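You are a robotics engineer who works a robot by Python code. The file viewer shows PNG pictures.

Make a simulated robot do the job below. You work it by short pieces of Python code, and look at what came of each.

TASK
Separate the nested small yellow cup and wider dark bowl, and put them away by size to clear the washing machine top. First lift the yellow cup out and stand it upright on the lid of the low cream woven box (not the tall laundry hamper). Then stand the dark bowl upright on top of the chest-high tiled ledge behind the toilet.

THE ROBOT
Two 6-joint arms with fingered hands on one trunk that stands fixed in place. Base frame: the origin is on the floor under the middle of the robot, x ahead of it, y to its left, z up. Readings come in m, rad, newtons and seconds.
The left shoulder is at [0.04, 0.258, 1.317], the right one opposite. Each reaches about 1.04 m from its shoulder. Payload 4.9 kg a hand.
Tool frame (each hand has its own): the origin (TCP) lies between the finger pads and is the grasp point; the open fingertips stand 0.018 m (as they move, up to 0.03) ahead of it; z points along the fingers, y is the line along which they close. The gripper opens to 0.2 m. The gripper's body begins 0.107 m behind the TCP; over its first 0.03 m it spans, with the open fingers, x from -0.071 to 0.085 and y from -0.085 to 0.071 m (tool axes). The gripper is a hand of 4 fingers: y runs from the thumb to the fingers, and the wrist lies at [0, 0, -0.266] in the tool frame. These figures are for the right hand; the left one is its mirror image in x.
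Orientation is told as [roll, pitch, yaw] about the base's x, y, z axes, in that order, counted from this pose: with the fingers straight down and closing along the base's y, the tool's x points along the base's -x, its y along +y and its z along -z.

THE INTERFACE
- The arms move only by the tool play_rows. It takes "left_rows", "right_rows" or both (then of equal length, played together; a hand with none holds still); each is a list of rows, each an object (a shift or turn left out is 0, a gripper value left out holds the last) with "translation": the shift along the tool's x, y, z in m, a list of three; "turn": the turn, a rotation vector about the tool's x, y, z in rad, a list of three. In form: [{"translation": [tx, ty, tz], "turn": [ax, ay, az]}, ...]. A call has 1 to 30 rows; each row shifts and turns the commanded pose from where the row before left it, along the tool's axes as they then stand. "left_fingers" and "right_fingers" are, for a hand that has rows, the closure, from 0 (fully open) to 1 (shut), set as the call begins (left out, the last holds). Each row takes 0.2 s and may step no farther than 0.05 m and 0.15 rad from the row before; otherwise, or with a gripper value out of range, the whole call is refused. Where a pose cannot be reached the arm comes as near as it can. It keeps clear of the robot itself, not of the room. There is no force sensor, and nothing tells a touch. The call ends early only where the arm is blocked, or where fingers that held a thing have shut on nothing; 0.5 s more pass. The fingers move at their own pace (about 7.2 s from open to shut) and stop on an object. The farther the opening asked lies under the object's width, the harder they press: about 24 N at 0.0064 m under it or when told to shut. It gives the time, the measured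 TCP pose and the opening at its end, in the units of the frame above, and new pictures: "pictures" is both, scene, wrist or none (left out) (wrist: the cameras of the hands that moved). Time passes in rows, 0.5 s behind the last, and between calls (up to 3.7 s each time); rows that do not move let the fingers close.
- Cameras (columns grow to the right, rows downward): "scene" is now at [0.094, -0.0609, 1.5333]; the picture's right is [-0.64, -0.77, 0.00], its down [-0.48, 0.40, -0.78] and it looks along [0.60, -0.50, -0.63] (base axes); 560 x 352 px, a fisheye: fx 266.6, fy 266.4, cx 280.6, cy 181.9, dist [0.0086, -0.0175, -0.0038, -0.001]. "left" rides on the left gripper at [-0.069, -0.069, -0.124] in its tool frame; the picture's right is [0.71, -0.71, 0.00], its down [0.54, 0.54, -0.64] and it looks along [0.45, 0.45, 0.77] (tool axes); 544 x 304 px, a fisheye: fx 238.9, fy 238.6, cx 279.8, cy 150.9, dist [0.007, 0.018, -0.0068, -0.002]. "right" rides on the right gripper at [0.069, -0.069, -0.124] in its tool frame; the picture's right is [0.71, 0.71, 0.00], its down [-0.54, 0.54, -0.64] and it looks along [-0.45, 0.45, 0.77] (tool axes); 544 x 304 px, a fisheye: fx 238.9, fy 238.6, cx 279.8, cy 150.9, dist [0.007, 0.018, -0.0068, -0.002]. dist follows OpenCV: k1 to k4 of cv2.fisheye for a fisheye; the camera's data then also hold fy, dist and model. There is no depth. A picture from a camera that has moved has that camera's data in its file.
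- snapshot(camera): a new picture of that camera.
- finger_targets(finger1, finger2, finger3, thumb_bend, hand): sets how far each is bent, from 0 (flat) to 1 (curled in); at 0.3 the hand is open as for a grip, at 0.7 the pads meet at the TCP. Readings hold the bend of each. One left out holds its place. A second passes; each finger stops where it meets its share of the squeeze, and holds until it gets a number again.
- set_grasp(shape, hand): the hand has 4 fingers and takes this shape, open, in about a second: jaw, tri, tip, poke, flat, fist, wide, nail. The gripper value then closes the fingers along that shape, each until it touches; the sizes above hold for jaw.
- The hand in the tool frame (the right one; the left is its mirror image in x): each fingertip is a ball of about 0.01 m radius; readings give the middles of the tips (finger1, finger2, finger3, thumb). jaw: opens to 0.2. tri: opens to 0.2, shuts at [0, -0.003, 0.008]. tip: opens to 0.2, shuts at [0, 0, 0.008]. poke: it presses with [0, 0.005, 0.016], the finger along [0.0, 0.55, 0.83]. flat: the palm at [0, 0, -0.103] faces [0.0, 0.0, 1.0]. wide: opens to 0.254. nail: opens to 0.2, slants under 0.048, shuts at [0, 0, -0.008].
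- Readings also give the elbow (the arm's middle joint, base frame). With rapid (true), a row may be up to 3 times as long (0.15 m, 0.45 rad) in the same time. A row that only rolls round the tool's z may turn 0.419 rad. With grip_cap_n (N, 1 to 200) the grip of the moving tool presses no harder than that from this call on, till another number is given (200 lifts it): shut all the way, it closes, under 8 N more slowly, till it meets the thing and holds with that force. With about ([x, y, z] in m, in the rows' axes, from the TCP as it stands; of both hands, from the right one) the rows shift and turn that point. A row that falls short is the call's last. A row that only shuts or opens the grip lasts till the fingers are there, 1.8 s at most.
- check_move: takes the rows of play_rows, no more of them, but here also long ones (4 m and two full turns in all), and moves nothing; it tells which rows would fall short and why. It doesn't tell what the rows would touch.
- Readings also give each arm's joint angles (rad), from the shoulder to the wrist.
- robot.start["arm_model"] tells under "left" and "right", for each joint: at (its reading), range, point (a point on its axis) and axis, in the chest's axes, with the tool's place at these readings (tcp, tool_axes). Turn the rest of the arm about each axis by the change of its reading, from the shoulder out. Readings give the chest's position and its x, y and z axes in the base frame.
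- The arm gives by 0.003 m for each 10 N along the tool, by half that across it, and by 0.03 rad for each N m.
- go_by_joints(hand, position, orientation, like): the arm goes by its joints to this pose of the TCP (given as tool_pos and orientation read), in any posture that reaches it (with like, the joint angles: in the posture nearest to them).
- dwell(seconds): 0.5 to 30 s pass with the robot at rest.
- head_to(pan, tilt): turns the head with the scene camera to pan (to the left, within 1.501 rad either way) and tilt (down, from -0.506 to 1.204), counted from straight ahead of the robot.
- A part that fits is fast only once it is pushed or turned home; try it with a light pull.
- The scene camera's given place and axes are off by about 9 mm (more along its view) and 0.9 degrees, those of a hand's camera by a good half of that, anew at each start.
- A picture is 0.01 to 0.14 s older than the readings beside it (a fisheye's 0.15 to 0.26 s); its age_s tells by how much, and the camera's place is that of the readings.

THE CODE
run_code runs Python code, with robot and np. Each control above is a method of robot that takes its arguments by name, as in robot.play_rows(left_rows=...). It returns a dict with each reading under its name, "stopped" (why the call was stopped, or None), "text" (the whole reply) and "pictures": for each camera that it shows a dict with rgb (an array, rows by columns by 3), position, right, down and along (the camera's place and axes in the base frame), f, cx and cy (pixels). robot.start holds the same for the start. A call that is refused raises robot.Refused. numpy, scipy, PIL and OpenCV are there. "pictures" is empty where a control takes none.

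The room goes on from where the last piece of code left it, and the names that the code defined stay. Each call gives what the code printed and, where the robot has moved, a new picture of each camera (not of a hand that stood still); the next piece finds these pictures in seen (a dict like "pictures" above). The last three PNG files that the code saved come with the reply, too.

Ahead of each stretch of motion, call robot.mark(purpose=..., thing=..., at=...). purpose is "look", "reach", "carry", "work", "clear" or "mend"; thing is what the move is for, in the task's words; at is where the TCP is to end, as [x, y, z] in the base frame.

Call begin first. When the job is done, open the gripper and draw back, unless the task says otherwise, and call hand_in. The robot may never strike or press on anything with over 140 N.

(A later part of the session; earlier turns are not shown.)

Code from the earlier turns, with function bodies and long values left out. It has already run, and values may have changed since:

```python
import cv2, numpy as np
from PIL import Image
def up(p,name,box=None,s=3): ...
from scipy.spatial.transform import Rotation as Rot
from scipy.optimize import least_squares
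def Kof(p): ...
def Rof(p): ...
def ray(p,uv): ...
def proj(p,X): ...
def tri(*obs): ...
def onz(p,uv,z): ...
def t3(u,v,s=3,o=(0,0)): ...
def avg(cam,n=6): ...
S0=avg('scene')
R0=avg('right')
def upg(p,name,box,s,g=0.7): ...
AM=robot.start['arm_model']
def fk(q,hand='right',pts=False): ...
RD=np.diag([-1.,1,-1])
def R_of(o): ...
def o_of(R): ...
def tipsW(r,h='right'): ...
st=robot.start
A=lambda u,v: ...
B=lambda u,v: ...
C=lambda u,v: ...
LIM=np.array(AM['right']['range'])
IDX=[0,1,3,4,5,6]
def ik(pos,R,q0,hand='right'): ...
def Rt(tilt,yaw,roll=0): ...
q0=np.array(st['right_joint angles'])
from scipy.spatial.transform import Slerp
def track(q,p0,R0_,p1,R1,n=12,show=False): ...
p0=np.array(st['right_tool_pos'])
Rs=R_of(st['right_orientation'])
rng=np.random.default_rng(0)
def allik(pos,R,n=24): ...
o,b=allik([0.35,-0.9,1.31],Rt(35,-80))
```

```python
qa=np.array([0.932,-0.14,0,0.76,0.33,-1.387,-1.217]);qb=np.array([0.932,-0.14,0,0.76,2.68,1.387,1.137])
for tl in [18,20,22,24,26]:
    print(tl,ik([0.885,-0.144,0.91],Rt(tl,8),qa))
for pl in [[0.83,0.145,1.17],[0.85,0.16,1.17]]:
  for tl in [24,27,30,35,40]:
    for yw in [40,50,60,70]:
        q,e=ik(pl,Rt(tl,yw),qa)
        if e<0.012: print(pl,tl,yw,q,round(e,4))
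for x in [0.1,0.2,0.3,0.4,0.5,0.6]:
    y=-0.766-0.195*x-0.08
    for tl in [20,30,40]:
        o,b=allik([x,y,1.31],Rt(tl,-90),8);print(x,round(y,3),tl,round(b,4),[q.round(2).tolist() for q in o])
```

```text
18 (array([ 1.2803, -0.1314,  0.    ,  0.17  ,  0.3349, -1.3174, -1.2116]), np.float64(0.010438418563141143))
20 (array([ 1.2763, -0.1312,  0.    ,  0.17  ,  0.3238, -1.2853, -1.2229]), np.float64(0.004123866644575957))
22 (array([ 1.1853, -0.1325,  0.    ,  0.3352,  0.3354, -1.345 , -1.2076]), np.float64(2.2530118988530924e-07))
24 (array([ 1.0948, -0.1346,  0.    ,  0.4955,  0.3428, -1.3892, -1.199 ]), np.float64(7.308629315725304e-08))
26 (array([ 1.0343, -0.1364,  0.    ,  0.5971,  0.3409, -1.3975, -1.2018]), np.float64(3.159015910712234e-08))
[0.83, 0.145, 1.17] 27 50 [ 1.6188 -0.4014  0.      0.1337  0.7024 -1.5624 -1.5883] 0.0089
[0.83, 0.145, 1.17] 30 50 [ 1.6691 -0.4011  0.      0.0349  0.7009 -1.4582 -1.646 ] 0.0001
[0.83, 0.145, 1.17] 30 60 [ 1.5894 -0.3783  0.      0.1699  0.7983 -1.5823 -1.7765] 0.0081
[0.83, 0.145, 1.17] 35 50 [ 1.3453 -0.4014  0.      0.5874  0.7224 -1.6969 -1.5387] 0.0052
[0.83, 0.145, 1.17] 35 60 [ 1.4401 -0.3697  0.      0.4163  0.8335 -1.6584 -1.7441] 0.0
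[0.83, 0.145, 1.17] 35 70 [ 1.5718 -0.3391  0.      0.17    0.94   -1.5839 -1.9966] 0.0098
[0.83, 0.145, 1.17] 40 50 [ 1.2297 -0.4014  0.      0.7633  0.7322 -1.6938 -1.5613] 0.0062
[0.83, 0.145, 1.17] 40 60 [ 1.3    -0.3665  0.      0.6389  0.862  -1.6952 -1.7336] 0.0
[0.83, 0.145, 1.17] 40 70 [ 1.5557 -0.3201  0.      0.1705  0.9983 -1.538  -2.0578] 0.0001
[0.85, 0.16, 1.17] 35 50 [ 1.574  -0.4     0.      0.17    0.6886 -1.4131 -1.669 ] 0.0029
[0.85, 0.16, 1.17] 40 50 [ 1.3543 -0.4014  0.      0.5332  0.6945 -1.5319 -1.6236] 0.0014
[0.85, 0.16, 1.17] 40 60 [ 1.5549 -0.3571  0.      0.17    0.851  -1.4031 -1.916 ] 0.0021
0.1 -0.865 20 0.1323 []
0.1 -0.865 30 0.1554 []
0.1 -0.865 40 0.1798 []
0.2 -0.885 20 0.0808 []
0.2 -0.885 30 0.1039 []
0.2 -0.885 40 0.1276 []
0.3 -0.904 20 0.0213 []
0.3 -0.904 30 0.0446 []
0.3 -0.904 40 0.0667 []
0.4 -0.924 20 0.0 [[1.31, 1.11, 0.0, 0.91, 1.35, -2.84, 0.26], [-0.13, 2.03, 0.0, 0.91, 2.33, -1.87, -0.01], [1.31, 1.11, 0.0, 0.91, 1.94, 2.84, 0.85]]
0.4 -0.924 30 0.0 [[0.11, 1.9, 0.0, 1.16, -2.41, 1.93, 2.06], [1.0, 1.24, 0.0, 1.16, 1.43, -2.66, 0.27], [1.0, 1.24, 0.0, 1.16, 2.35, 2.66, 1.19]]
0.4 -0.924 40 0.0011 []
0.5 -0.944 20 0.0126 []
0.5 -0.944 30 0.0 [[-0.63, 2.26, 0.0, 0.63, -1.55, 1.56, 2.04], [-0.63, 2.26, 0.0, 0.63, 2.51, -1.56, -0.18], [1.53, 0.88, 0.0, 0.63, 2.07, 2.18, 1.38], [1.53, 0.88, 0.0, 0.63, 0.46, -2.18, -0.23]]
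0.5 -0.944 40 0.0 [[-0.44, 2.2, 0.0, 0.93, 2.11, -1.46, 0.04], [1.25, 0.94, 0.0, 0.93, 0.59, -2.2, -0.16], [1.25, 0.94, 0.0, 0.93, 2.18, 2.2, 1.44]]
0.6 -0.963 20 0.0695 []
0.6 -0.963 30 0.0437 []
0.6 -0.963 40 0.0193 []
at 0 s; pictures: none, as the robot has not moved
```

```python
print(ik([0.84,0.15,1.17],Rt(35,52),qa),ik([0.84,0.15,1.17],Rt(35,52),qb))
for pl in [[0.72,-0.19,1.13],[0.62,-0.22,1.2]]:
  for qq in (qa,qb):
    q1,e=ik(pl,Rt(33,8),qq);print(pl,q1,e)
    for t in np.linspace(0,1,9):
        p,R_,P=fk(q0*(1-t)+q1*t,pts=True);d=np.array(pl)-p0;d/=np.linalg.norm(d)
        print('   ',p,R_[:,2],'elb',P[3],'wr',P[5],round(np.linalg.norm(np.cross(p-p0,d)),3))
```

```text
(array([ 1.4285, -0.3954,  0.    ,  0.4349,  0.7228, -1.6013, -1.6159]), np.float64(1.3436811382297307e-07)) (array([ 1.3754, -0.4014,  0.    ,  0.5294,  2.8623,  1.6526,  0.5602]), np.float64(0.004995074694834871))
[0.72, -0.19, 1.13] [ 0.716  -0.1464  0.      1.7634  0.8773 -2.4549 -0.7409] 1.512091804178069e-07
    [ 0.4041 -0.4622  1.4336] [ 0.0012 -0.0011 -1.    ] elb [ 0.0111 -0.4654  1.6277] wr [ 0.4037 -0.4619  1.6994] 0.001
    [ 0.5161 -0.4543  1.4175] [ 0.4353  0.3511 -0.829 ] elb [ 0.013  -0.5565  1.542 ] wr [ 0.4003 -0.5476  1.6379] 0.078
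    [ 0.613  -0.4453  1.4719] [ 0.7507  0.578  -0.32  ] elb [ 0.0338 -0.6139  1.4342] wr [ 0.4134 -0.5989  1.5569] 0.179
    [ 0.6738 -0.4984  1.536 ] [0.8724 0.4229 0.2449] elb [ 0.0734 -0.6312  1.3188] wr [ 0.4419 -0.6108  1.4709] 0.277
    [ 0.7157 -0.5906  1.5184] [ 0.883  -0.0286  0.4685] elb [ 0.1271 -0.6065  1.2107] wr [ 0.481  -0.583   1.3939] 0.339
    [ 0.7584 -0.6282  1.3976] [ 0.8847 -0.4082  0.2249] elb [ 0.1874 -0.5424  1.1232] wr [ 0.5232 -0.5197  1.3379] 0.362
    [ 0.7885 -0.5452  1.2436] [ 0.8629 -0.4374 -0.2533] elb [ 0.2442 -0.4463  1.0663] wr [ 0.5592 -0.4289  1.3109] 0.314
    [ 0.7759 -0.3705  1.144 ] [ 0.7387 -0.184  -0.6484] elb [ 0.2868 -0.329   1.0451] wr [ 0.5795 -0.3216  1.3164] 0.176
    [ 0.72 -0.19  1.13] [ 0.5393  0.0758 -0.8387] elb [ 0.3058 -0.2037  1.0597] wr [ 0.5766 -0.2101  1.3529] 0.0
[0.72, -0.19, 1.13] [ 0.716  -0.1463  0.      1.7633  2.1186  2.4548  0.5004] 1.5497209029376829e-07
    [ 0.4041 -0.4622  1.4336] [ 0.0012 -0.0011 -1.    ] elb [ 0.0111 -0.4654  1.6277] wr [ 0.4037 -0.4619  1.6994] 0.001
    [ 0.3827 -0.364   1.4465] [-0.0662  0.691  -0.7198] elb [ 0.013  -0.5565  1.542 ] wr [ 0.4003 -0.5476  1.6379] 0.097
    [ 0.3398 -0.3441  1.5392] [-0.2771  0.9585 -0.0664] elb [ 0.0338 -0.6139  1.4342] wr [ 0.4134 -0.5989  1.5569] 0.167
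    [ 0.2986 -0.4399  1.6155] [-0.5389  0.6431  0.5441] elb [ 0.0734 -0.6312  1.3188] wr [ 0.4419 -0.6108  1.4709] 0.139
    [ 0.3037 -0.6002  1.5912] [-0.667  -0.0647  0.7423] elb [ 0.1271 -0.6065  1.2107] wr [ 0.481  -0.583   1.3939] 0.048
    [ 0.3858 -0.7164  1.4523] [-0.5169 -0.7399  0.4306] elb [ 0.1874 -0.5424  1.1232] wr [ 0.5232 -0.5197  1.3378] 0.201
    [ 0.5293 -0.689   1.2648] [-0.1124 -0.9784 -0.1735] elb [ 0.2442 -0.4464  1.0663] wr [ 0.5592 -0.4289  1.3109] 0.303
    [ 0.6683 -0.4913  1.1321] [ 0.334  -0.6387 -0.6932] elb [ 0.2868 -0.3291  1.0451] wr [ 0.5796 -0.3216  1.3164] 0.238
    [ 0.72 -0.19  1.13] [ 0.5393  0.0758 -0.8387] elb [ 0.3058 -0.2038  1.0597] wr [ 0.5766 -0.2101  1.3529] 0.0
[0.62, -0.22, 1.2] [ 0.6277 -0.1515  0.      2.1095  1.1883 -2.8623 -0.4427] 0.0400541771351197
    [ 0.4041 -0.4622  1.4336] [ 0.0012 -0.0011 -1.    ] elb [ 0.0111 -0.4654  1.6277] wr [ 0.4037 -0.4619  1.6994] 0.001
    [ 0.5187 -0.4341  1.4046] [ 0.4252  0.3757 -0.8234] elb [ 0.0155 -0.5566  1.5421] wr [ 0.4056 -0.534   1.6234] 0.074
    [ 0.6134 -0.402   1.4606] [ 0.7311  0.618  -0.2892] elb [ 0.0366 -0.6141  1.4339] wr [ 0.4191 -0.5662  1.5374] 0.174
    [ 0.669  -0.4442  1.5292] [0.8585 0.4333 0.2742] elb [ 0.0737 -0.6312  1.317 ] wr [ 0.4408 -0.5594  1.4563] 0.264
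    [ 0.7043 -0.5287  1.5075] [ 0.9    -0.0359  0.4343] elb [ 0.1227 -0.6061  1.2061] wr [ 0.4651 -0.5191  1.3921] 0.306
    [ 0.7307 -0.5513  1.3858] [ 0.9232 -0.3636  0.1248] elb [ 0.1769 -0.5416  1.1145] wr [ 0.4853 -0.4546  1.3526] 0.306
    [ 0.729  -0.4652  1.2496] [ 0.8792 -0.3309 -0.3428] elb [ 0.2275 -0.4451  1.0526] wr [ 0.4954 -0.3773  1.3407] 0.246
    [ 0.6871 -0.3271  1.1776] [ 0.7385 -0.1078 -0.6656] elb [ 0.2653 -0.3274  1.0265] wr [ 0.4908 -0.2984  1.3545] 0.127
    [ 0.6354 -0.2136  1.1812] [ 0.6228  0.0554 -0.7804] elb [ 0.2819 -0.2018  1.0374] wr [ 0.4699 -0.2284  1.3886] 0.01
[0.62, -0.22, 1.2] [ 0.6277 -0.1513  0.      2.1094  1.7365  2.8623  0.1053] 0.040044810810603314
    [ 0.4041 -0.4622  1.4336] [ 0.0012 -0.0011 -1.    ] elb [ 0.0111 -0.4654  1.6277] wr [ 0.4037 -0.4619  1.6994] 0.001
    [ 0.3673 -0.3579  1.428 ] [-0.1442  0.6625 -0.7351] elb [ 0.0155 -0.5566  1.5421] wr [ 0.4056 -0.534   1.6234] 0.101
    [ 0.3119 -0.325   1.5061] [-0.4033  0.9075 -0.1176] elb [ 0.0366 -0.614   1.4339] wr [ 0.4191 -0.5662  1.5374] 0.181
    [ 0.2643 -0.4027  1.5786] [-0.6639  0.5893  0.4603] elb [ 0.0736 -0.6312  1.317 ] wr [ 0.4408 -0.5594  1.4563] 0.17
    [ 0.2651 -0.5459  1.5652] [-0.7521 -0.1009  0.6513] elb [ 0.1227 -0.6061  1.2061] wr [ 0.4651 -0.5191  1.3921] 0.052
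    [ 0.3388 -0.6543  1.4493] [-0.551  -0.751   0.3638] elb [ 0.1769 -0.5417  1.1146] wr [ 0.4853 -0.4547  1.3526] 0.124
    [ 0.4676 -0.6365  1.2888] [-0.1046 -0.9751 -0.1955] elb [ 0.2275 -0.4452  1.0526] wr [ 0.4954 -0.3773  1.3407] 0.234
    [ 0.5908 -0.469   1.1768] [ 0.3759 -0.6414 -0.6688] elb [ 0.2653 -0.3275  1.0265] wr [ 0.4909 -0.2985  1.3546] 0.2
    [ 0.6354 -0.2137  1.1812] [ 0.6228  0.0555 -0.7804] elb [ 0.282  -0.2019  1.0374] wr [ 0.4699 -0.2284  1.3886] 0.01
at 0 s; pictures: none, as the robot has not moved
```

```python
pl=[0.78,-0.17,1.08];R1_=Rt(33,8)
q1,e=ik(pl,R1_,qa);print(q1,e)
robot.mark(purpose='reach',thing='small yellow cup',at=pl)
try:
    r=robot.go_by_joints(hand='right',position=pl,orientation=o_of(R1_).tolist(),like=q1.tolist());print(r['text'])
except robot.Refused as ex: print('refused',ex)
```

```text
[ 0.7478 -0.1618  0.      1.53    0.6385 -2.1096 -0.9484] 7.595524881832415e-08
time: 10.8
left_tool_pos: [0.6038, 0.2592, 0.8923]
left_orientation: [0.0, -0.004, -0.001]
left_finger_gap: 0.2001
left_shape: jaw
left_bend: [0.3, 0.3, 0.3, 0.3]
left_fingertips: [[-0.1102, -0.0004, 0.0078], [-0.0003, 0.1098, 0.0073], [0.1098, 0.0006, 0.0081], [0.0, -0.1094, 0.0089]]
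left_joint angles: [0.466, 0.0, 0.0, 1.599, 1.847, 2.861, -2.866]
left_elbow: [0.2371, 0.2561, 0.9996]
right_tool_pos: [0.7803, -0.1699, 1.0799]
right_orientation: [0.004, -0.578, 0.134]
right_finger_gap: 0.1999
right_shape: jaw
right_bend: [0.3, 0.3, 0.3, 0.3]
right_fingertips: [[0.1087, 0.0008, 0.0083], [0.0002, 0.1097, 0.0078], [-0.1095, 0.0009, 0.0084], [0.0003, -0.1104, 0.0082]]
right_joint angles: [0.744, -0.162, 0.0, 1.536, 0.641, -2.11, -0.944]
right_elbow: [0.3123, -0.1978, 1.0686]
chest position: [-0.0012, -0.0001, 1.3168]
chest axes: [[1.0, 0.0, 0.0], [0.0, 1.0, 0.0], [0.0, 0.0, 1.0]]
head pan, tilt: [-0.689, 0.675]
at 11 s; pictures: scene, right
```

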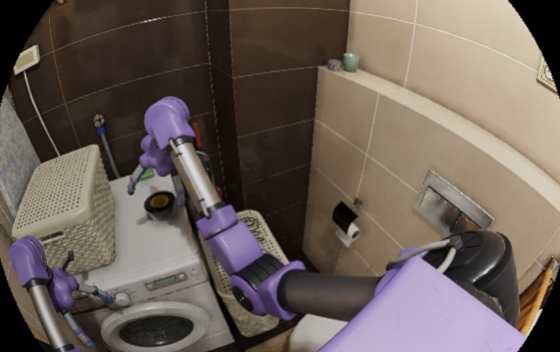

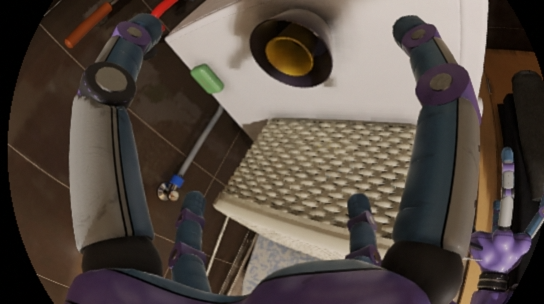

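```python
r1=r
S1=avg('scene');R1=avg('right',8)
upg(R1,'a.png',(235,0,355,100),11,0.55);upg(R1,'b.png',(0,0,544,304),3,0.8);upg(S1,'c.png',(110,130,220,240),10,0.8)
print(R1['position'],R1['along'])
```

```text
[ 0.6651 -0.2561  1.1462] [ 0.7297  0.5592 -0.3934]
at 11 s; pictures: a.png, b.png, c.png
```

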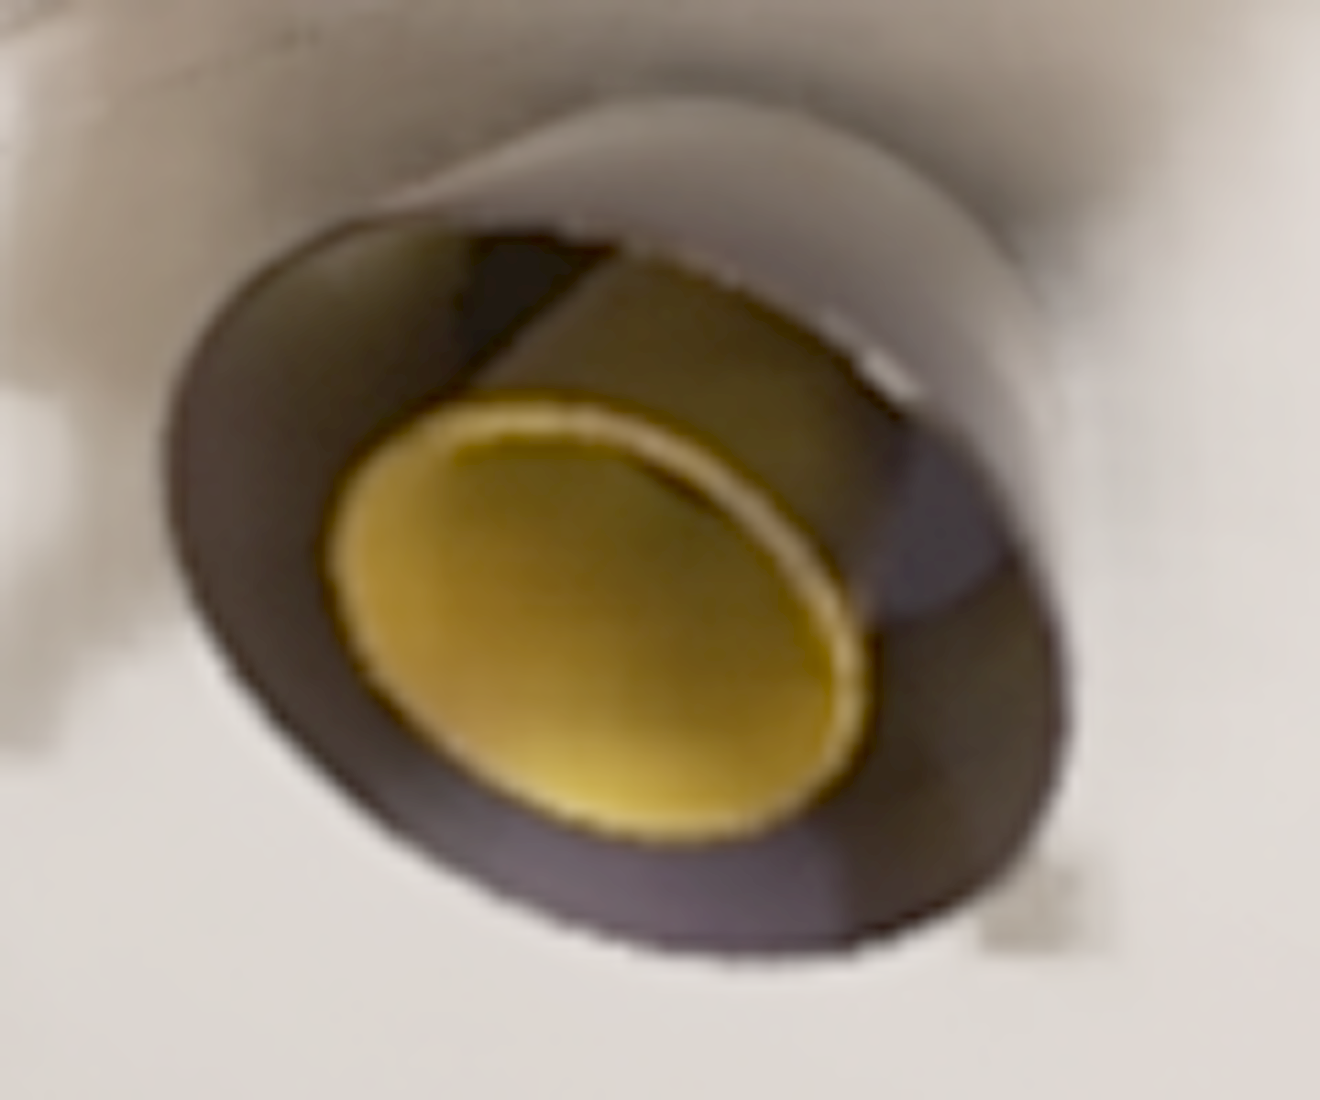

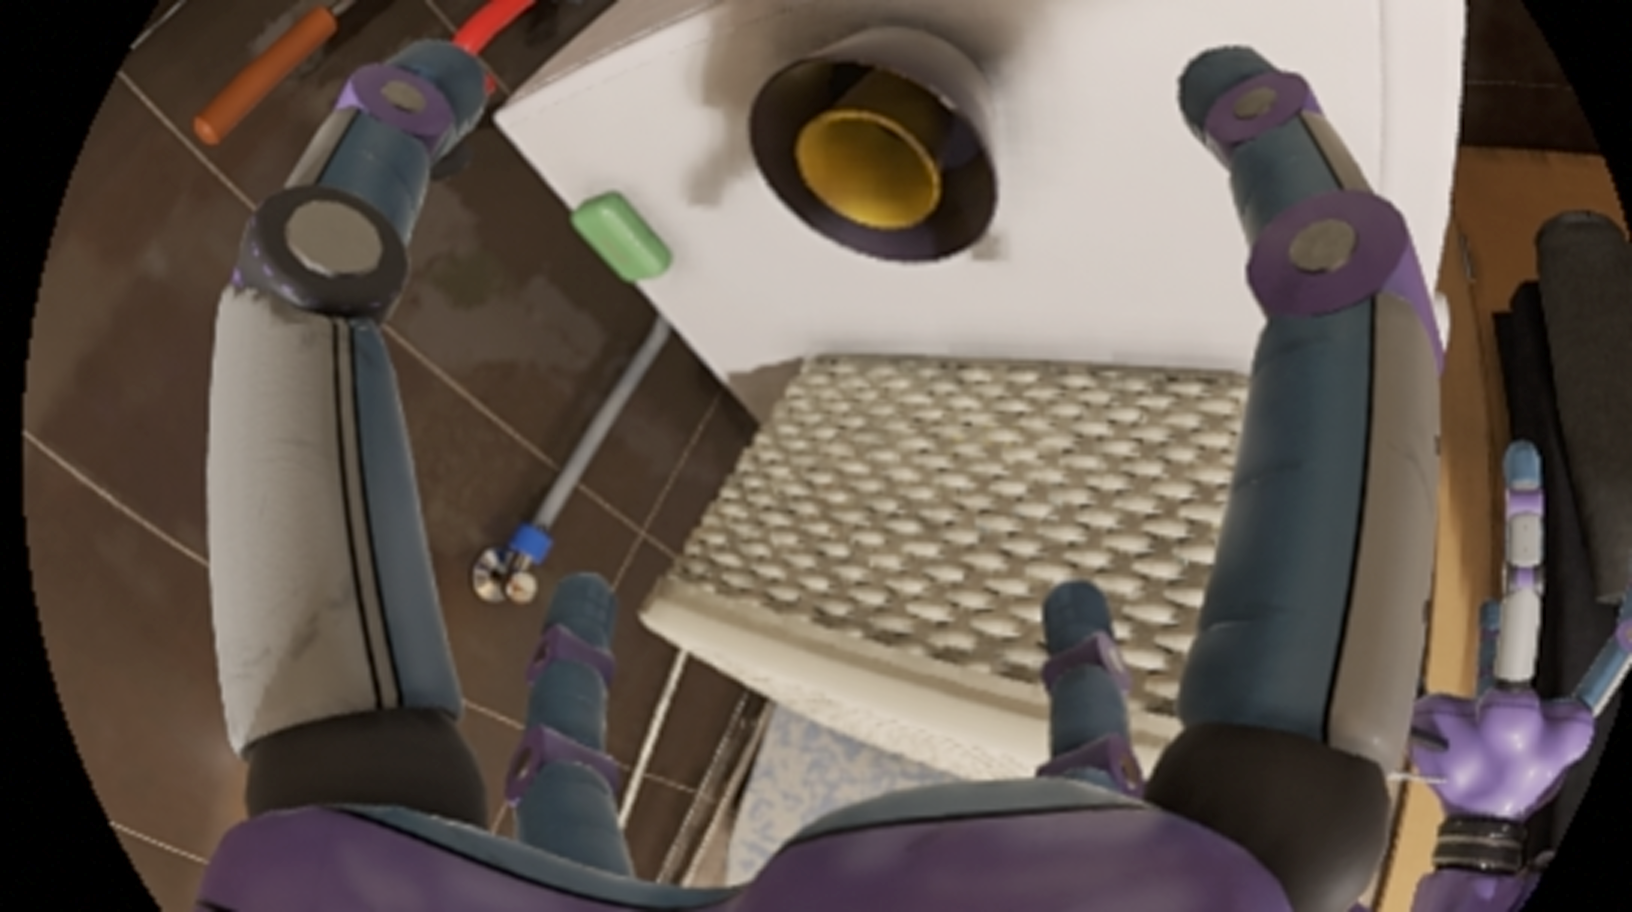

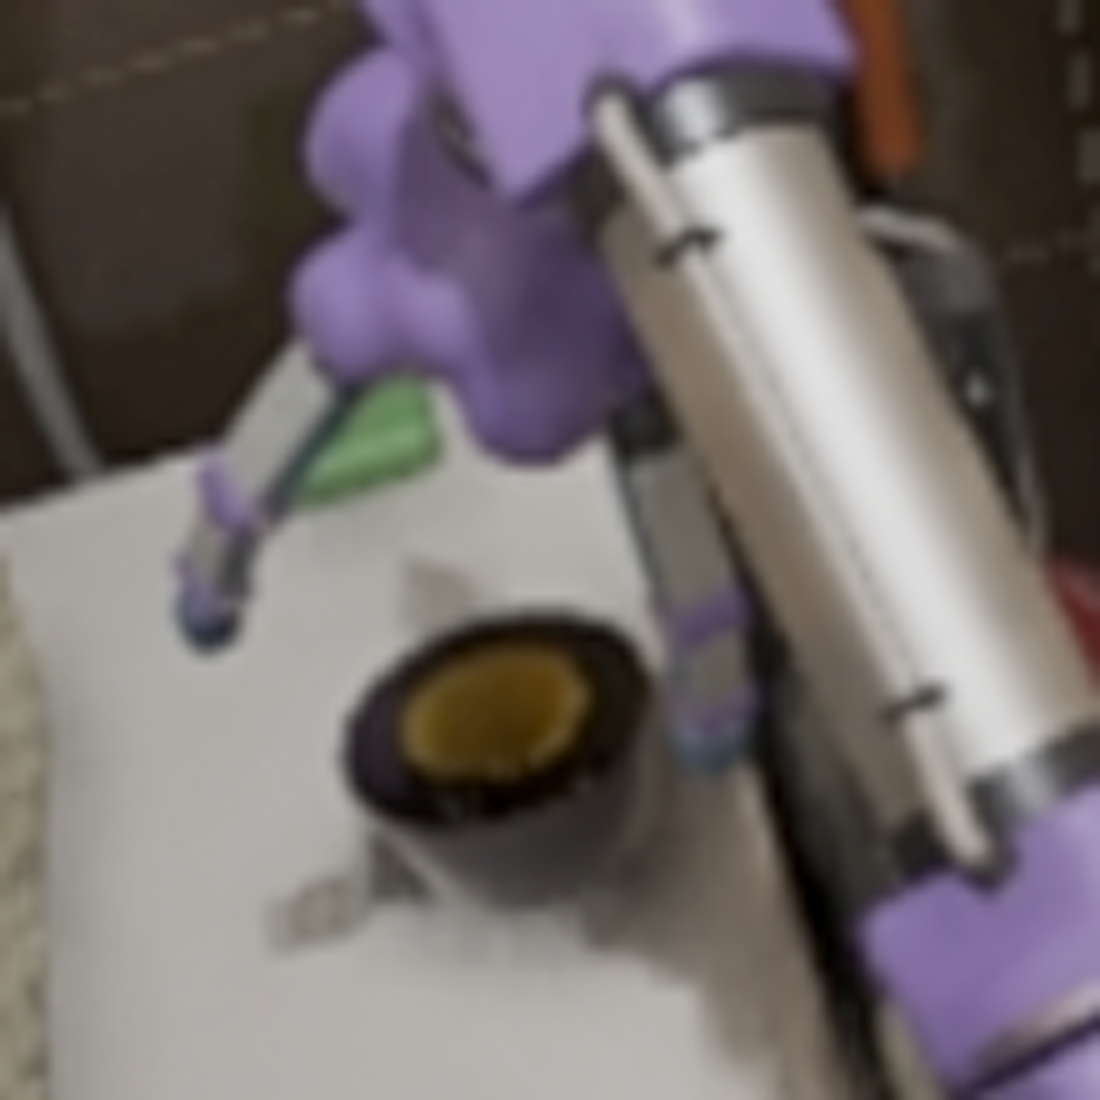

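```python
def mosaic(items,name,half=14,s=12,cols=4,g=0.65):
    tiles=[]
    for lab,p,(u,v) in items:
        u=int(round(u));v=int(round(v))
        im=cv2.copyMakeBorder(p['rgb'],half,half,half,half,cv2.BORDER_CONSTANT)[v:v+2*half+1,u:u+2*half+1]
        im=cv2.resize(im,None,fx=s,fy=s,interpolation=cv2.INTER_CUBIC);im=(255*(im/255.)**g).astype(np.uint8)
        for k in range(-half,half+1):
            c=int((k+half+.5)*s)
            if (u+k)%5==0: cv2.line(im,(c,0),(c,6),(0,255,0),1);cv2.putText(im,str(u+k),(c-12,18),0,.38,(0,255,0),1)
            if (v+k)%5==0: cv2.line(im,(0,c),(6,c),(0,255,0),1);cv2.putText(im,str(v+k),(8,c+4),0,.38,(0,255,0),1)
        for k in range(-half,half+1):
            for j in range(-half,half+1):
                if (u+k)%5==0 and (v+j)%5==0: cv2.circle(im,(int((k+half+.5)*s),int((j+half+.5)*s)),1,(0,255,0),-1)
        cv2.putText(im,lab,(40,im.shape[0]-8),0,.55,(255,255,0),1);tiles.append(im)
    while len(tiles)%cols: tiles.append(np.zeros_like(tiles[0]))
    Image.fromarray(np.vstack([np.hstack(tiles[i:i+cols]) for i in range(0,len(tiles),cols)])).save(name)
mosaic([('S0 wmBR',S0,(172,163)),('R0 wmBR',R0,(244,195)),('R1 wmBR',R1,(165,39)),('S0 ledge c',S0,(318,66)),
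('S0 blue',S0,(101,130)),('R0 blue',R0,(283,263)),('R1 blue',R1,(177,184)),('R0 ledge c',R0,(55,172)),
('S0 orange',S0,(197,133)),('R0 orange',R0,(208,204)),('R1 orange',R1,(72,40)),('S0 tile',S0,(378,92)),
('S0 ltip',S0,(111,299)),('R0 ltip',R0,(403,155)),('R1 ltip',R1,(507,153)),('R0 tile',R0,(49,59))],'a.png')
mosaic([('f1',R1,(410,30)),('f2',R1,(360,205)),('f3',R1,(195,202)),('th',R1,(145,28))],'b.png',half=24,s=12,cols=2)
mosaic([('f1',S0,(375,75)),('f2',S0,(284,59)),('f3',S0,(316,48)),('th',S0,(386,60))],'c.png',half=14,s=16,cols=2)
print(proj(S1,tipsW(r1)),proj(R1,tipsW(r1,'left')))
```

```text
[[182.1816 205.0389]
 [132.8486 193.1244]
 [146.9002 149.4976]
 [193.0417 160.7803]] [[456.3348 181.1881]
 [498.6103 202.0148]
 [548.927  180.7629]
 [508.7849 152.1065]]
at 11 s; pictures: a.png, b.png, c.png
```

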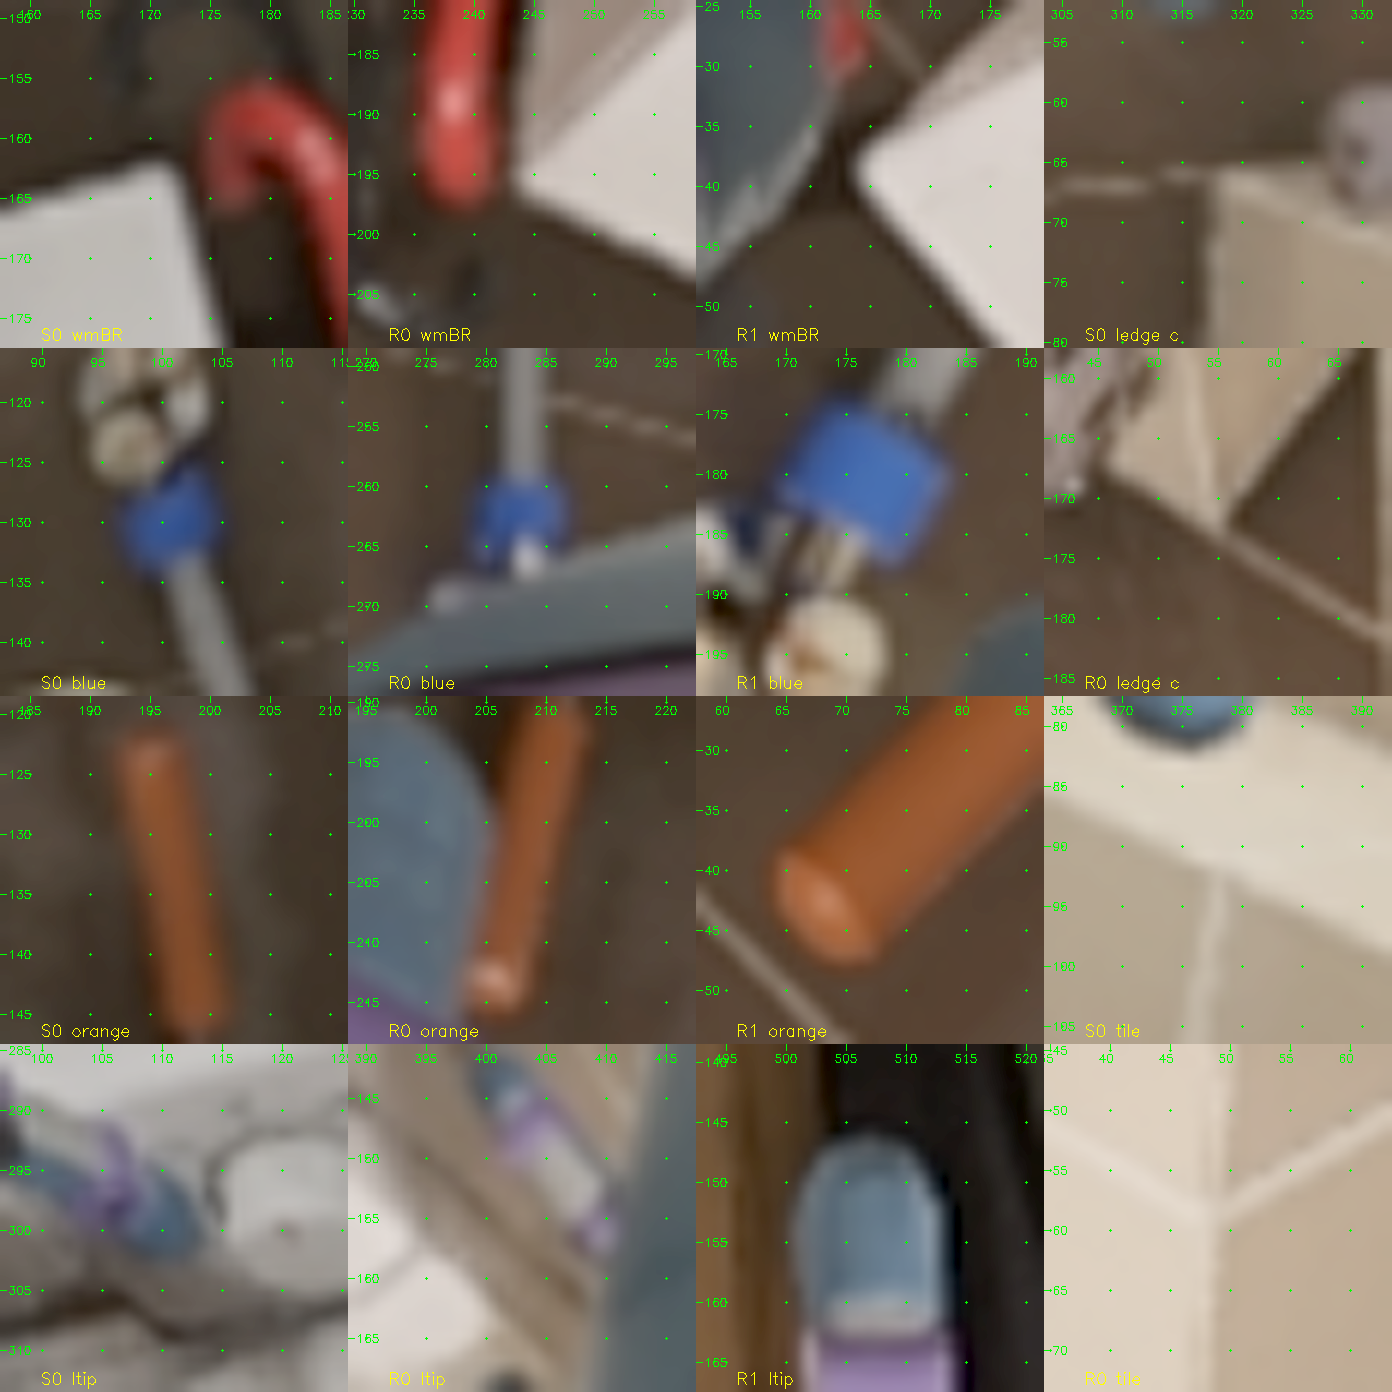

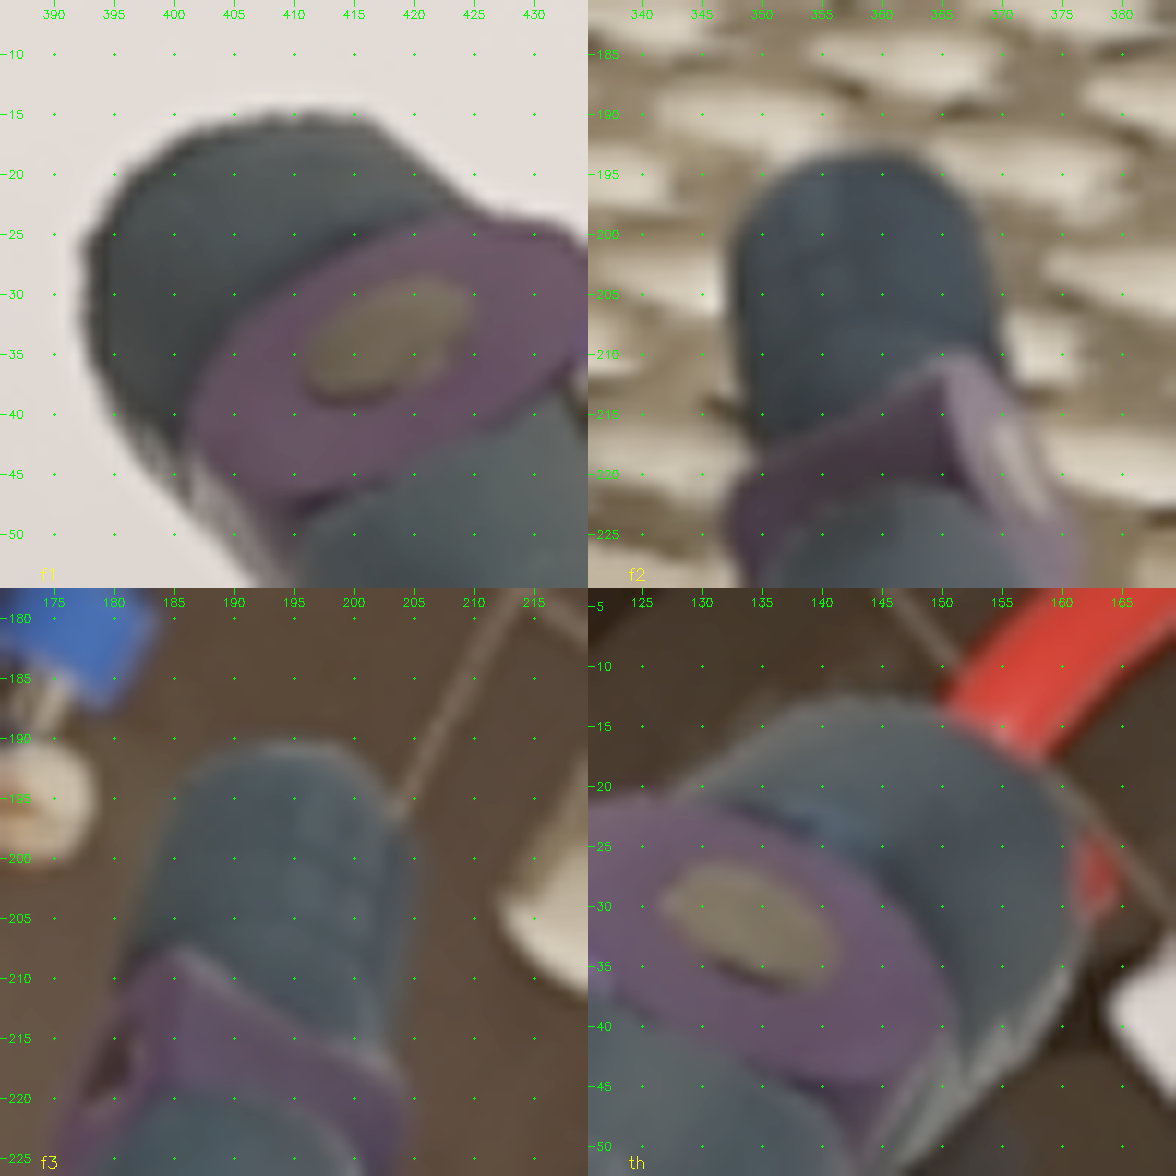

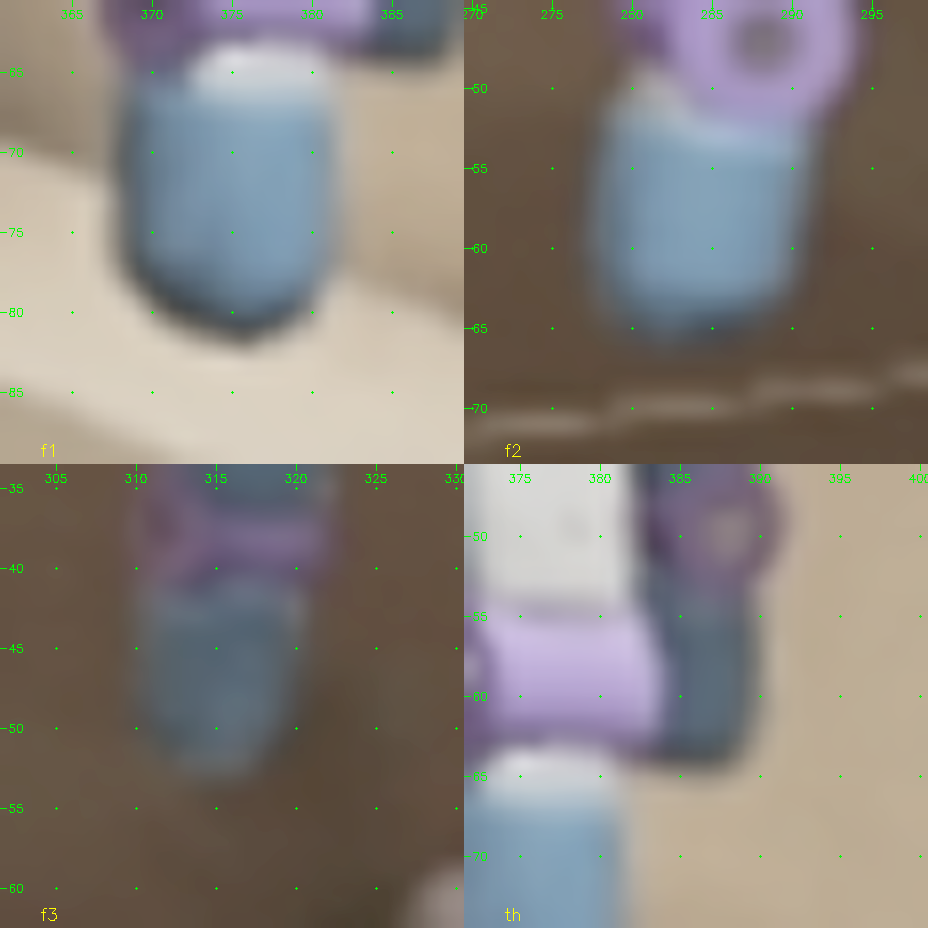

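```python
V={'S0':(S0,'s'),'S1':(S1,'s'),'R0':(R0,'r'),'R1':(R1,'r')}
NOM=np.array([[0.11,0,0.008],[0,0.11,0.008],[-0.11,0,0.008],[0,-0.11,0.008]])
def toW(r,X,h='right'): return np.array(r[h+'_tool_pos'])+np.array(X)@R_of(r[h+'_orientation']).T
PT={'wmBR':[('S0',(172.2,161.9)),('R0',(243.2,196.0)),('R1',(163.7,39.0))],
'blue':[('S0',(100.7,129.8)),('R0',(282.8,263.0)),('R1',(176.3,180.6))],
'orange':[('S0',(194.8,123.2)),('R0',(205.8,213.7)),('R1',(68.2,43.0))],
'ledgec':[('S0',(317.5,66.0)),('R0',(55.0,172.3))],
'tile':[('S0',(378.3,92.2)),('R0',(48.8,59.0))],
'holeFR':[('S0',A(464,518)),('R0',C(989,741))],
'seam':[('S0',A(1178,797)),('R0',C(657,149))],
'dry':[('S0',A(1377,638)),('R0',C(222,110))],
'knob':[('S0',(97.2,123.7)),('R1',(173.2,195.0))],
'soap':[('S0',A(874,326)),('R0',C(325,684)),('R1',t3(621,237))]}
T0=toW(st,NOM);T1=toW(r1,NOM);TL=tipsW(st,'left')
KN=[('S0',T0[0],(374.7,75.0),.7),('S0',T0[1],(283.9,59.8),.7),('S0',T0[2],(315.0,48.5),.7),('S0',T0[3],(384.8,59.8),1),
('S0',TL[3],(110.5,299.8),1),('R1',TL[3],(507.0,151.8),1),('S1',T1[1],t3(208,622,10,(110,130)),.8),('S1',T1[0],t3(708,738,10,(110,130)),1),
('R1',T1[0],(409.5,32.5),1.5),('R1',T1[1],(357.8,203.8),1),('R1',T1[2],(194.3,200.8),1),('R1',T1[3],(144.5,29.8),1.5)]
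Z=lambda u,v:t3(u,v,11,(235,0));ZS=lambda u,v:t3(u,v,14,(130,175));ZR=lambda u,v:t3(u,v,14,(275,140))
CI={'cup':[('R1',[Z(*x) for x in [(326,560),(345,490),(400,430),(470,400),(550,397),(650,420),(740,475),(820,555),(866,650),(860,730),(810,800),(740,836),(660,843),(560,820),(460,762),(380,680),(340,615)]]),
 ('S0',[ZS(*x) for x in [(283,395),(310,335),(375,287),(445,270),(510,285),(547,340),(520,405),(450,448),(340,460)]]),
 ('R0',[ZR(*x) for x in [(292,480),(325,415),(420,375),(510,398),(550,460),(510,535),(415,568),(330,545)]])],
'bowl':[('R1',[Z(*x) for x in [(162,470),(180,370),(240,285),(330,226),(430,210),(560,228),(700,265),(830,325),(930,405),(1010,515),(1060,630),(1072,720),(1045,830),(970,908),(870,952),(760,963),(640,950),(500,893),(380,818),(260,705),(190,590)]]),
 ('S0',[ZS(*x) for x in [(195,425),(230,340),(330,262),(480,217),(580,240),(630,320),(225,505),(320,535)]]),
 ('R0',[ZR(*x) for x in [(205,480),(240,560),(320,602),(420,615),(520,597),(600,545),(637,455),(605,378)]])]}
CI0={'cup':[.89,-.14,.9,.036],'bowl':[.89,-.14,.9,.06]}
def corr(p,c):
    q=dict(p);Rm=Rof(p);q['position']=p['position']+Rm@c[:3];Rn=Rm@Rot.from_rotvec(c[3:]).as_matrix()
    q['right'],q['down'],q['along']=Rn.T;return q
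def circ_res(p,c,uvs):
    out=[]
    for uv in uvs:
        X=onz(p,uv,c[2]);a=np.arctan2(X[1]-c[1],X[0]-c[0])
        Y=proj(p,[[c[0]+c[3]*np.cos(a+d),c[1]+c[3]*np.sin(a+d),c[2]] for d in (0,1e-3)])
        t=Y[1]-Y[0];t/=np.linalg.norm(t);d=np.array(uv)-Y[0];out.append(t[0]*d[1]-t[1]*d[0])
    return np.array(out)
EXTRA=[lambda c,P,Cc:[(P['ledgec'][2]-P['tile'][2])/.001,(P['wmBR'][2]-P['seam'][2])/.003]]
def BA(verbose=True):
    global CAL,PP,CC,CV
    pn=list(PT);cn=list(CI);rv=[k for k in V if V[k][1]=='r']
    x0=np.r_[np.zeros(12+6*len(rv)),np.ravel([tri(*[(V[k][0],uv) for k,uv in PT[n]])[0] for n in pn]),np.ravel([CI0[n] for n in cn])]
    def un(x):
        cal={'s':x[:6],'r':x[6:12]};o=12;cv={}
        for k,(p,t) in V.items():
            c=cal[t].copy()
            if t=='r': c=c+x[o:o+6];o+=6
            cv[k]=corr(p,c)
        P={n:x[o+3*i:o+3*i+3] for i,n in enumerate(pn)};o+=3*len(pn)
        return cal,cv,P,{n:x[o+4*i:o+4*i+4] for i,n in enumerate(cn)}
    def f(x):
        cal,cv,P,Cc=un(x)
        res=[x[:6]/np.array([.005,.005,.008,.01,.01,.01]),x[6:12]/np.array([.003,.003,.005,.006,.006,.006]),x[12:12+6*len(rv)]/np.tile([.0005]*3+[.0015]*3,len(rv))]
        for n in pn:
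            for k,uv in PT[n]: res.append((proj(cv[k],P[n])[0]-uv)/.6)
        for k,X,uv,s in KN: res.append((proj(cv[k],X)[0]-uv)/s)
        for n in cn:
            for k,uvs in CI[n]: res.append(circ_res(cv[k],Cc[n],uvs)/.8)
        for e in EXTRA: res.append(np.array(e(cv,P,Cc)))
        return np.concatenate(res)
    s=least_squares(f,x0,loss='soft_l1',f_scale=2,x_scale=.01)
    CAL,CV,PP,CC=un(s.x)
    sd=un(np.sqrt(np.diag(np.linalg.inv(s.jac.T@s.jac))))
    print('rms',np.sqrt(np.mean(s.fun**2)),CAL)
    if verbose:
        for n in pn: print(n,PP[n],sd[2][n],[(proj(CV[k],PP[n])[0]-uv).round(1).tolist() for k,uv in PT[n]])
        for k,X,uv,_ in KN: print(k,(proj(CV[k],X)[0]-uv).round(1),end='; ')
    for n in cn: print('\n',n,CC[n],sd[3][n],[circ_res(CV[k],CC[n],u).round(1).tolist() for k,u in CI[n]])
BA()
```

```text
rms 0.42689687597905285 {'s': array([-0.002 ,  0.0033,  0.0026, -0.0026,  0.008 ,  0.001 ]), 'r': array([ 0.0023,  0.0006,  0.0001, -0.0028,  0.0047, -0.0072])}
wmBR [ 1.1909 -0.299   0.846 ] [0.0074 0.0019 0.0043] [[-0.6, 0.4], [0.1, 0.0], [-0.3, -0.2]]
blue [ 1.3324 -0.0295  1.0813] [0.0075 0.003  0.0027] [[-0.1, -0.2], [0.1, -0.2], [-0.0, -0.1]]
orange [ 1.1792 -0.4521  1.0057] [0.0058 0.0024 0.0027] [[0.4, -0.4], [0.1, -0.1], [0.2, 0.1]]
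ledgec [ 0.8752 -0.9209  1.2459] [0.0085 0.0072 0.0042] [[0.2, 0.2], [0.0, 0.2]]
tile [ 0.5267 -0.8544  1.2459] [0.0036 0.0057 0.0042] [[-0.1, -0.0], [-0.0, -0.0]]
holeFR [0.7716 0.1071 1.1094] [0.0044 0.0031 0.0033] [[-0.1, -0.1], [-0.0, -0.2]]
seam [ 0.6402 -0.1648  0.8457] [0.0031 0.002  0.0042] [[0.1, 0.0], [0.1, 0.2]]
dry [ 0.8263 -0.3817  0.6612] [0.006  0.0025 0.0082] [[0.2, 0.1], [0.0, 0.2]]
knob [ 1.3105 -0.024   1.1225] [0.0087 0.0032 0.0024] [[0.1, -0.2], [0.1, -0.0]]
soap [ 1.1607 -0.156   0.8644] [0.0087 0.0023 0.0055] [[0.1, -0.1], [-0.3, -0.2], [0.1, 0.2]]
S0 [-0.3  0.2]; S0 [-0.2  0.4]; S0 [-0.1 -0.8]; S0 [ 0.3 -0.2]; S0 [-0.   0.4]; R1 [-0.1  1.1]; S1 [ 0.3 -0.2]; S1 [0.5 0.3]; R1 [-0.  -0.7]; R1 [ 0.4 -0.9]; R1 [-0.1  0.5]; R1 [-0.1  0.5]; 
 cup [ 0.8781 -0.1434  0.9122  0.036 ] [0.003  0.0016 0.0032 0.0005] [[0.3, -0.3, -0.4, -0.1, -0.0, 0.2, -0.1, -0.0, 0.2, -0.2, -0.4, -0.0, 0.2, 0.2, -0.1, -0.3, 0.1], [0.1, 0.2, 0.3, 0.3, 0.1, 0.3, 0.5, 0.1, 0.1], [0.0, 0.2, 0.5, 0.2, -0.1, 0.0, 0.3, 0.2]]

 bowl [ 0.8794 -0.1428  0.9091  0.0609] [0.0027 0.0015 0.0029 0.0007] [[0.2, 0.5, 0.7, 1.0, 0.2, -1.2, -1.1, -0.3, -0.0, -0.3, -0.0, 0.3, 0.7, 0.4, 0.2, -0.1, -0.0, -0.7, -0.9, -0.6, -0.3], [0.2, 0.1, -0.2, 0.3, 0.3, -0.1, 0.4, -0.2], [-0.2, -0.0, -0.2, -0.2, 0.1, 0.2, -0.2, -0.4]]
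at 11 s; pictures: none, as the robot has not moved
```

```python
def brief(r):
    print({k:r[k] for k in ['stopped','time','right_tool_pos','right_orientation','right_finger_gap','right_bend','right_fingertips','right_joint angles']})
robot.mark(purpose='reach',thing='small yellow cup',at=[0.868,-0.145,0.921])
r=robot.set_grasp(shape='tip',hand='right');brief(r)
```

```text
{'stopped': None, 'time': 11.7, 'right_tool_pos': [0.7801, -0.1699, 1.08], 'right_orientation': [0.004, -0.578, 0.134], 'right_finger_gap': 0.1999, 'right_bend': [0.0, 0.3, 0.0, 0.3], 'right_fingertips': [[0.1452, 0.0001, -0.0121], [0.0002, 0.1097, 0.0078], [-0.1456, -0.0002, -0.0121], [0.0003, -0.1104, 0.0082]], 'right_joint angles': [0.744, -0.162, 0.0, 1.536, 0.641, -2.11, -0.944]}
at 12 s; pictures: scene
```

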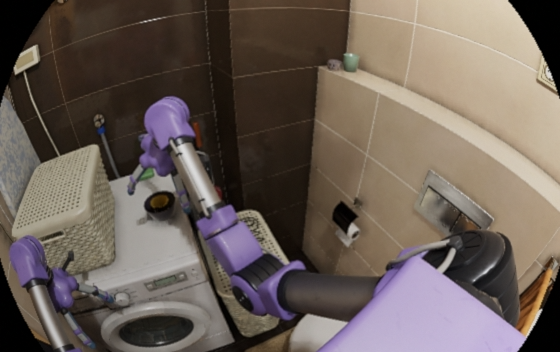

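```python
from scipy.interpolate import CubicSpline
from scipy.spatial.transform import RotationSpline
CMD=[np.array([0.78,-0.17,1.08]),Rt(33,8)];LAST=r
def path(wps,n,start=None):
    start=start or CMD
    ps=np.array([start[0]]+[np.array(w[0],float) for w in wps]);Rs_=Rot.from_matrix([start[1]]+[w[1] for w in wps])
    d=np.linalg.norm(np.diff(ps,axis=0),axis=1)+0.1*(Rs_[1:]*Rs_[:-1].inv()).magnitude()+1e-6
    t=np.r_[0,np.cumsum(d)]/d.sum();t[-1]=1
    s=np.linspace(0,1,n+1)[1:];s=np.clip(0.25*s+0.75*(3*s**2-2*s**3),0,1)
    cs=CubicSpline(t,ps,bc_type='natural');sl=Slerp(t,Rs_)
    return [(cs(u),sl(u).as_matrix()) for u in s]
def rows_of(poses):
    p,R=CMD;rows=[]
    for p2,R2 in poses:
        rows.append({'translation':(R.T@(p2-p)).tolist(),'turn':Rot.from_matrix(R.T@R2).as_rotvec().tolist()});p,R=p2,R2
    return rows
def sim(poses,every=3,q=None):
    q=np.array(LAST['right_joint angles']) if q is None else q
    for i,(p,R) in enumerate(poses):
        q,e=ik(p,R,q)
        if i%every==0 or i==len(poses)-1 or e>1e-3: print(i,p,q.round(2),round(e,4))
    return q
def play(poses,**kw):
    global LAST
    r=robot.play_rows(right_rows=rows_of(poses),**kw);CMD[0],CMD[1]=poses[-1];LAST=r
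    brief(r);print('cmd',CMD[0],o_of(CMD[1]))
    if r['stopped'] or 'short' in r['text']: print(r['text'])
    return r
RG=Rt(28,10)
pinch=np.array([0.8781,-0.1434,0.905])
pre=pinch+[0,0,0.04]-RG[:,2]*0.0195
ps=path([(pre,RG)],21);sim(ps,5);print(robot.check_move(right_rows=rows_of(ps))['text'][:300])
robot.mark(purpose='reach',thing='small yellow cup',at=pre.tolist())
r2=play(ps,right_fingers=0.6)
```

```text
0 [ 0.7815 -0.1696  1.078 ] [ 0.75 -0.16  0.    1.52  0.63 -2.1  -0.95] 0.0
5 [ 0.7996 -0.1645  1.0541] [ 0.77 -0.16  0.    1.42  0.59 -2.01 -1.  ] 0.0
10 [ 0.8275 -0.1567  1.0173] [ 0.81 -0.15  0.    1.25  0.53 -1.86 -1.07] 0.0
15 [ 0.8542 -0.1492  0.9819] [ 0.88 -0.15  0.    1.04  0.47 -1.71 -1.13] 0.0
20 [ 0.8691 -0.145   0.9622] [ 0.94 -0.14  0.    0.9   0.43 -1.61 -1.17] 0.0
every row is in reach
right fingertips at the last pose, as now bent (base frame): [[0.737, -0.168, 0.905], [0.854, -0.037, 0.955], [0.99, -0.124, 1.041], [0.892, -0.253, 0.955]]
{'stopped': None, 'time': 16.2, 'right_tool_pos': [0.8698, -0.1447, 0.9619], 'right_orientation': [-0.002, -0.489, 0.179], 'right_finger_gap': 0.0794, 'right_bend': [0.0, 0.54, 0.0, 0.54], 'right_fingertips': [[0.1461, 0.0006, -0.0128], [0.0005, 0.0504, 0.0087], [-0.146, 0.0009, -0.0133], [0.0004, -0.0492, 0.0083]], 'right_joint angles': [0.93, -0.143, 0.0, 0.902, 0.429, -1.613, -1.175]}
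cmd [ 0.8691 -0.145   0.9622] [-0.     -0.4887  0.1745]
at 16 s; pictures: scene, right
```

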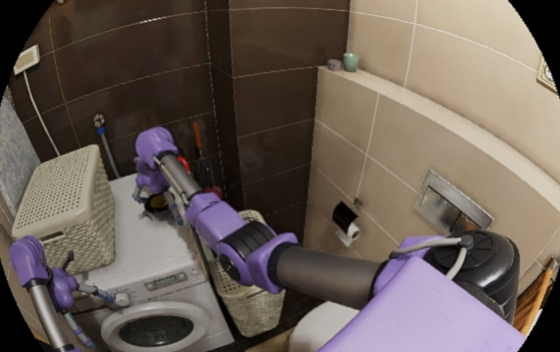

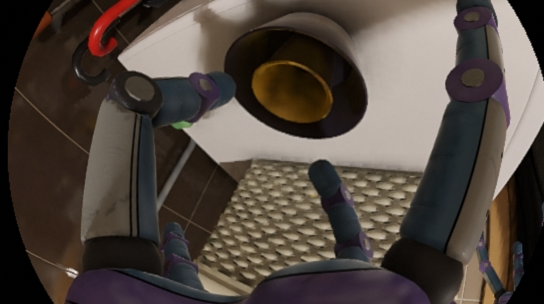

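```python
R2=avg('right',8);S2=avg('scene',4)
def circle(c,n=72): a=np.linspace(0,2*np.pi,n);return np.c_[c[0]+c[3]*np.cos(a),c[1]+c[3]*np.sin(a),np.full(n,c[2])]
def over(p,name,box,s,pts,g=0.55):
    im=cv2.resize(p['rgb'][box[1]:box[3],box[0]:box[2]],None,fx=s,fy=s,interpolation=cv2.INTER_CUBIC);im=(255*(im/255.)**g).astype(np.uint8)
    for X,col in zip(pts,[(0,255,0),(255,0,0),(0,255,255),(255,0,255),(255,255,0)]*3):
        for u in (proj(p,X)-box[:2]+.5)*s-.5: cv2.circle(im,tuple(int(round(a)) for a in u),2,col,-1)
    Image.fromarray(im).save(name)
c2=corr(R2,CAL['r'])
upg(R2,'a.png',(210,0,380,150),8,0.55)
over(c2,'b.png',(80,0,400,280),5,[circle(CC['cup']),circle(CC['bowl']),tipsW(r2)])
def ontool(p,r,uv,ax=0):
    R=R_of(r['right_orientation']);o=R.T@(p['position']-r['right_tool_pos']);d=R.T@ray(p,uv);return o-d*o[ax]/d[ax]
for uv in [(140,88),(204,84),(222,88)]: print(ontool(c2,r2,uv))
for uv in [t3(334,237),(134,32),(144.5,29.8)]: print('open',ontool(CV['R1'],r1,uv))
```

```text
[ 0.     -0.0846 -0.0344]
[ 0.     -0.0595  0.0053]
[ 0.    -0.048  0.016]
open [ 0.     -0.0965 -0.0442]
open [ 0.     -0.1122 -0.0013]
open [ 0.     -0.1103  0.0085]
at 16 s; pictures: a.png, b.png
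```

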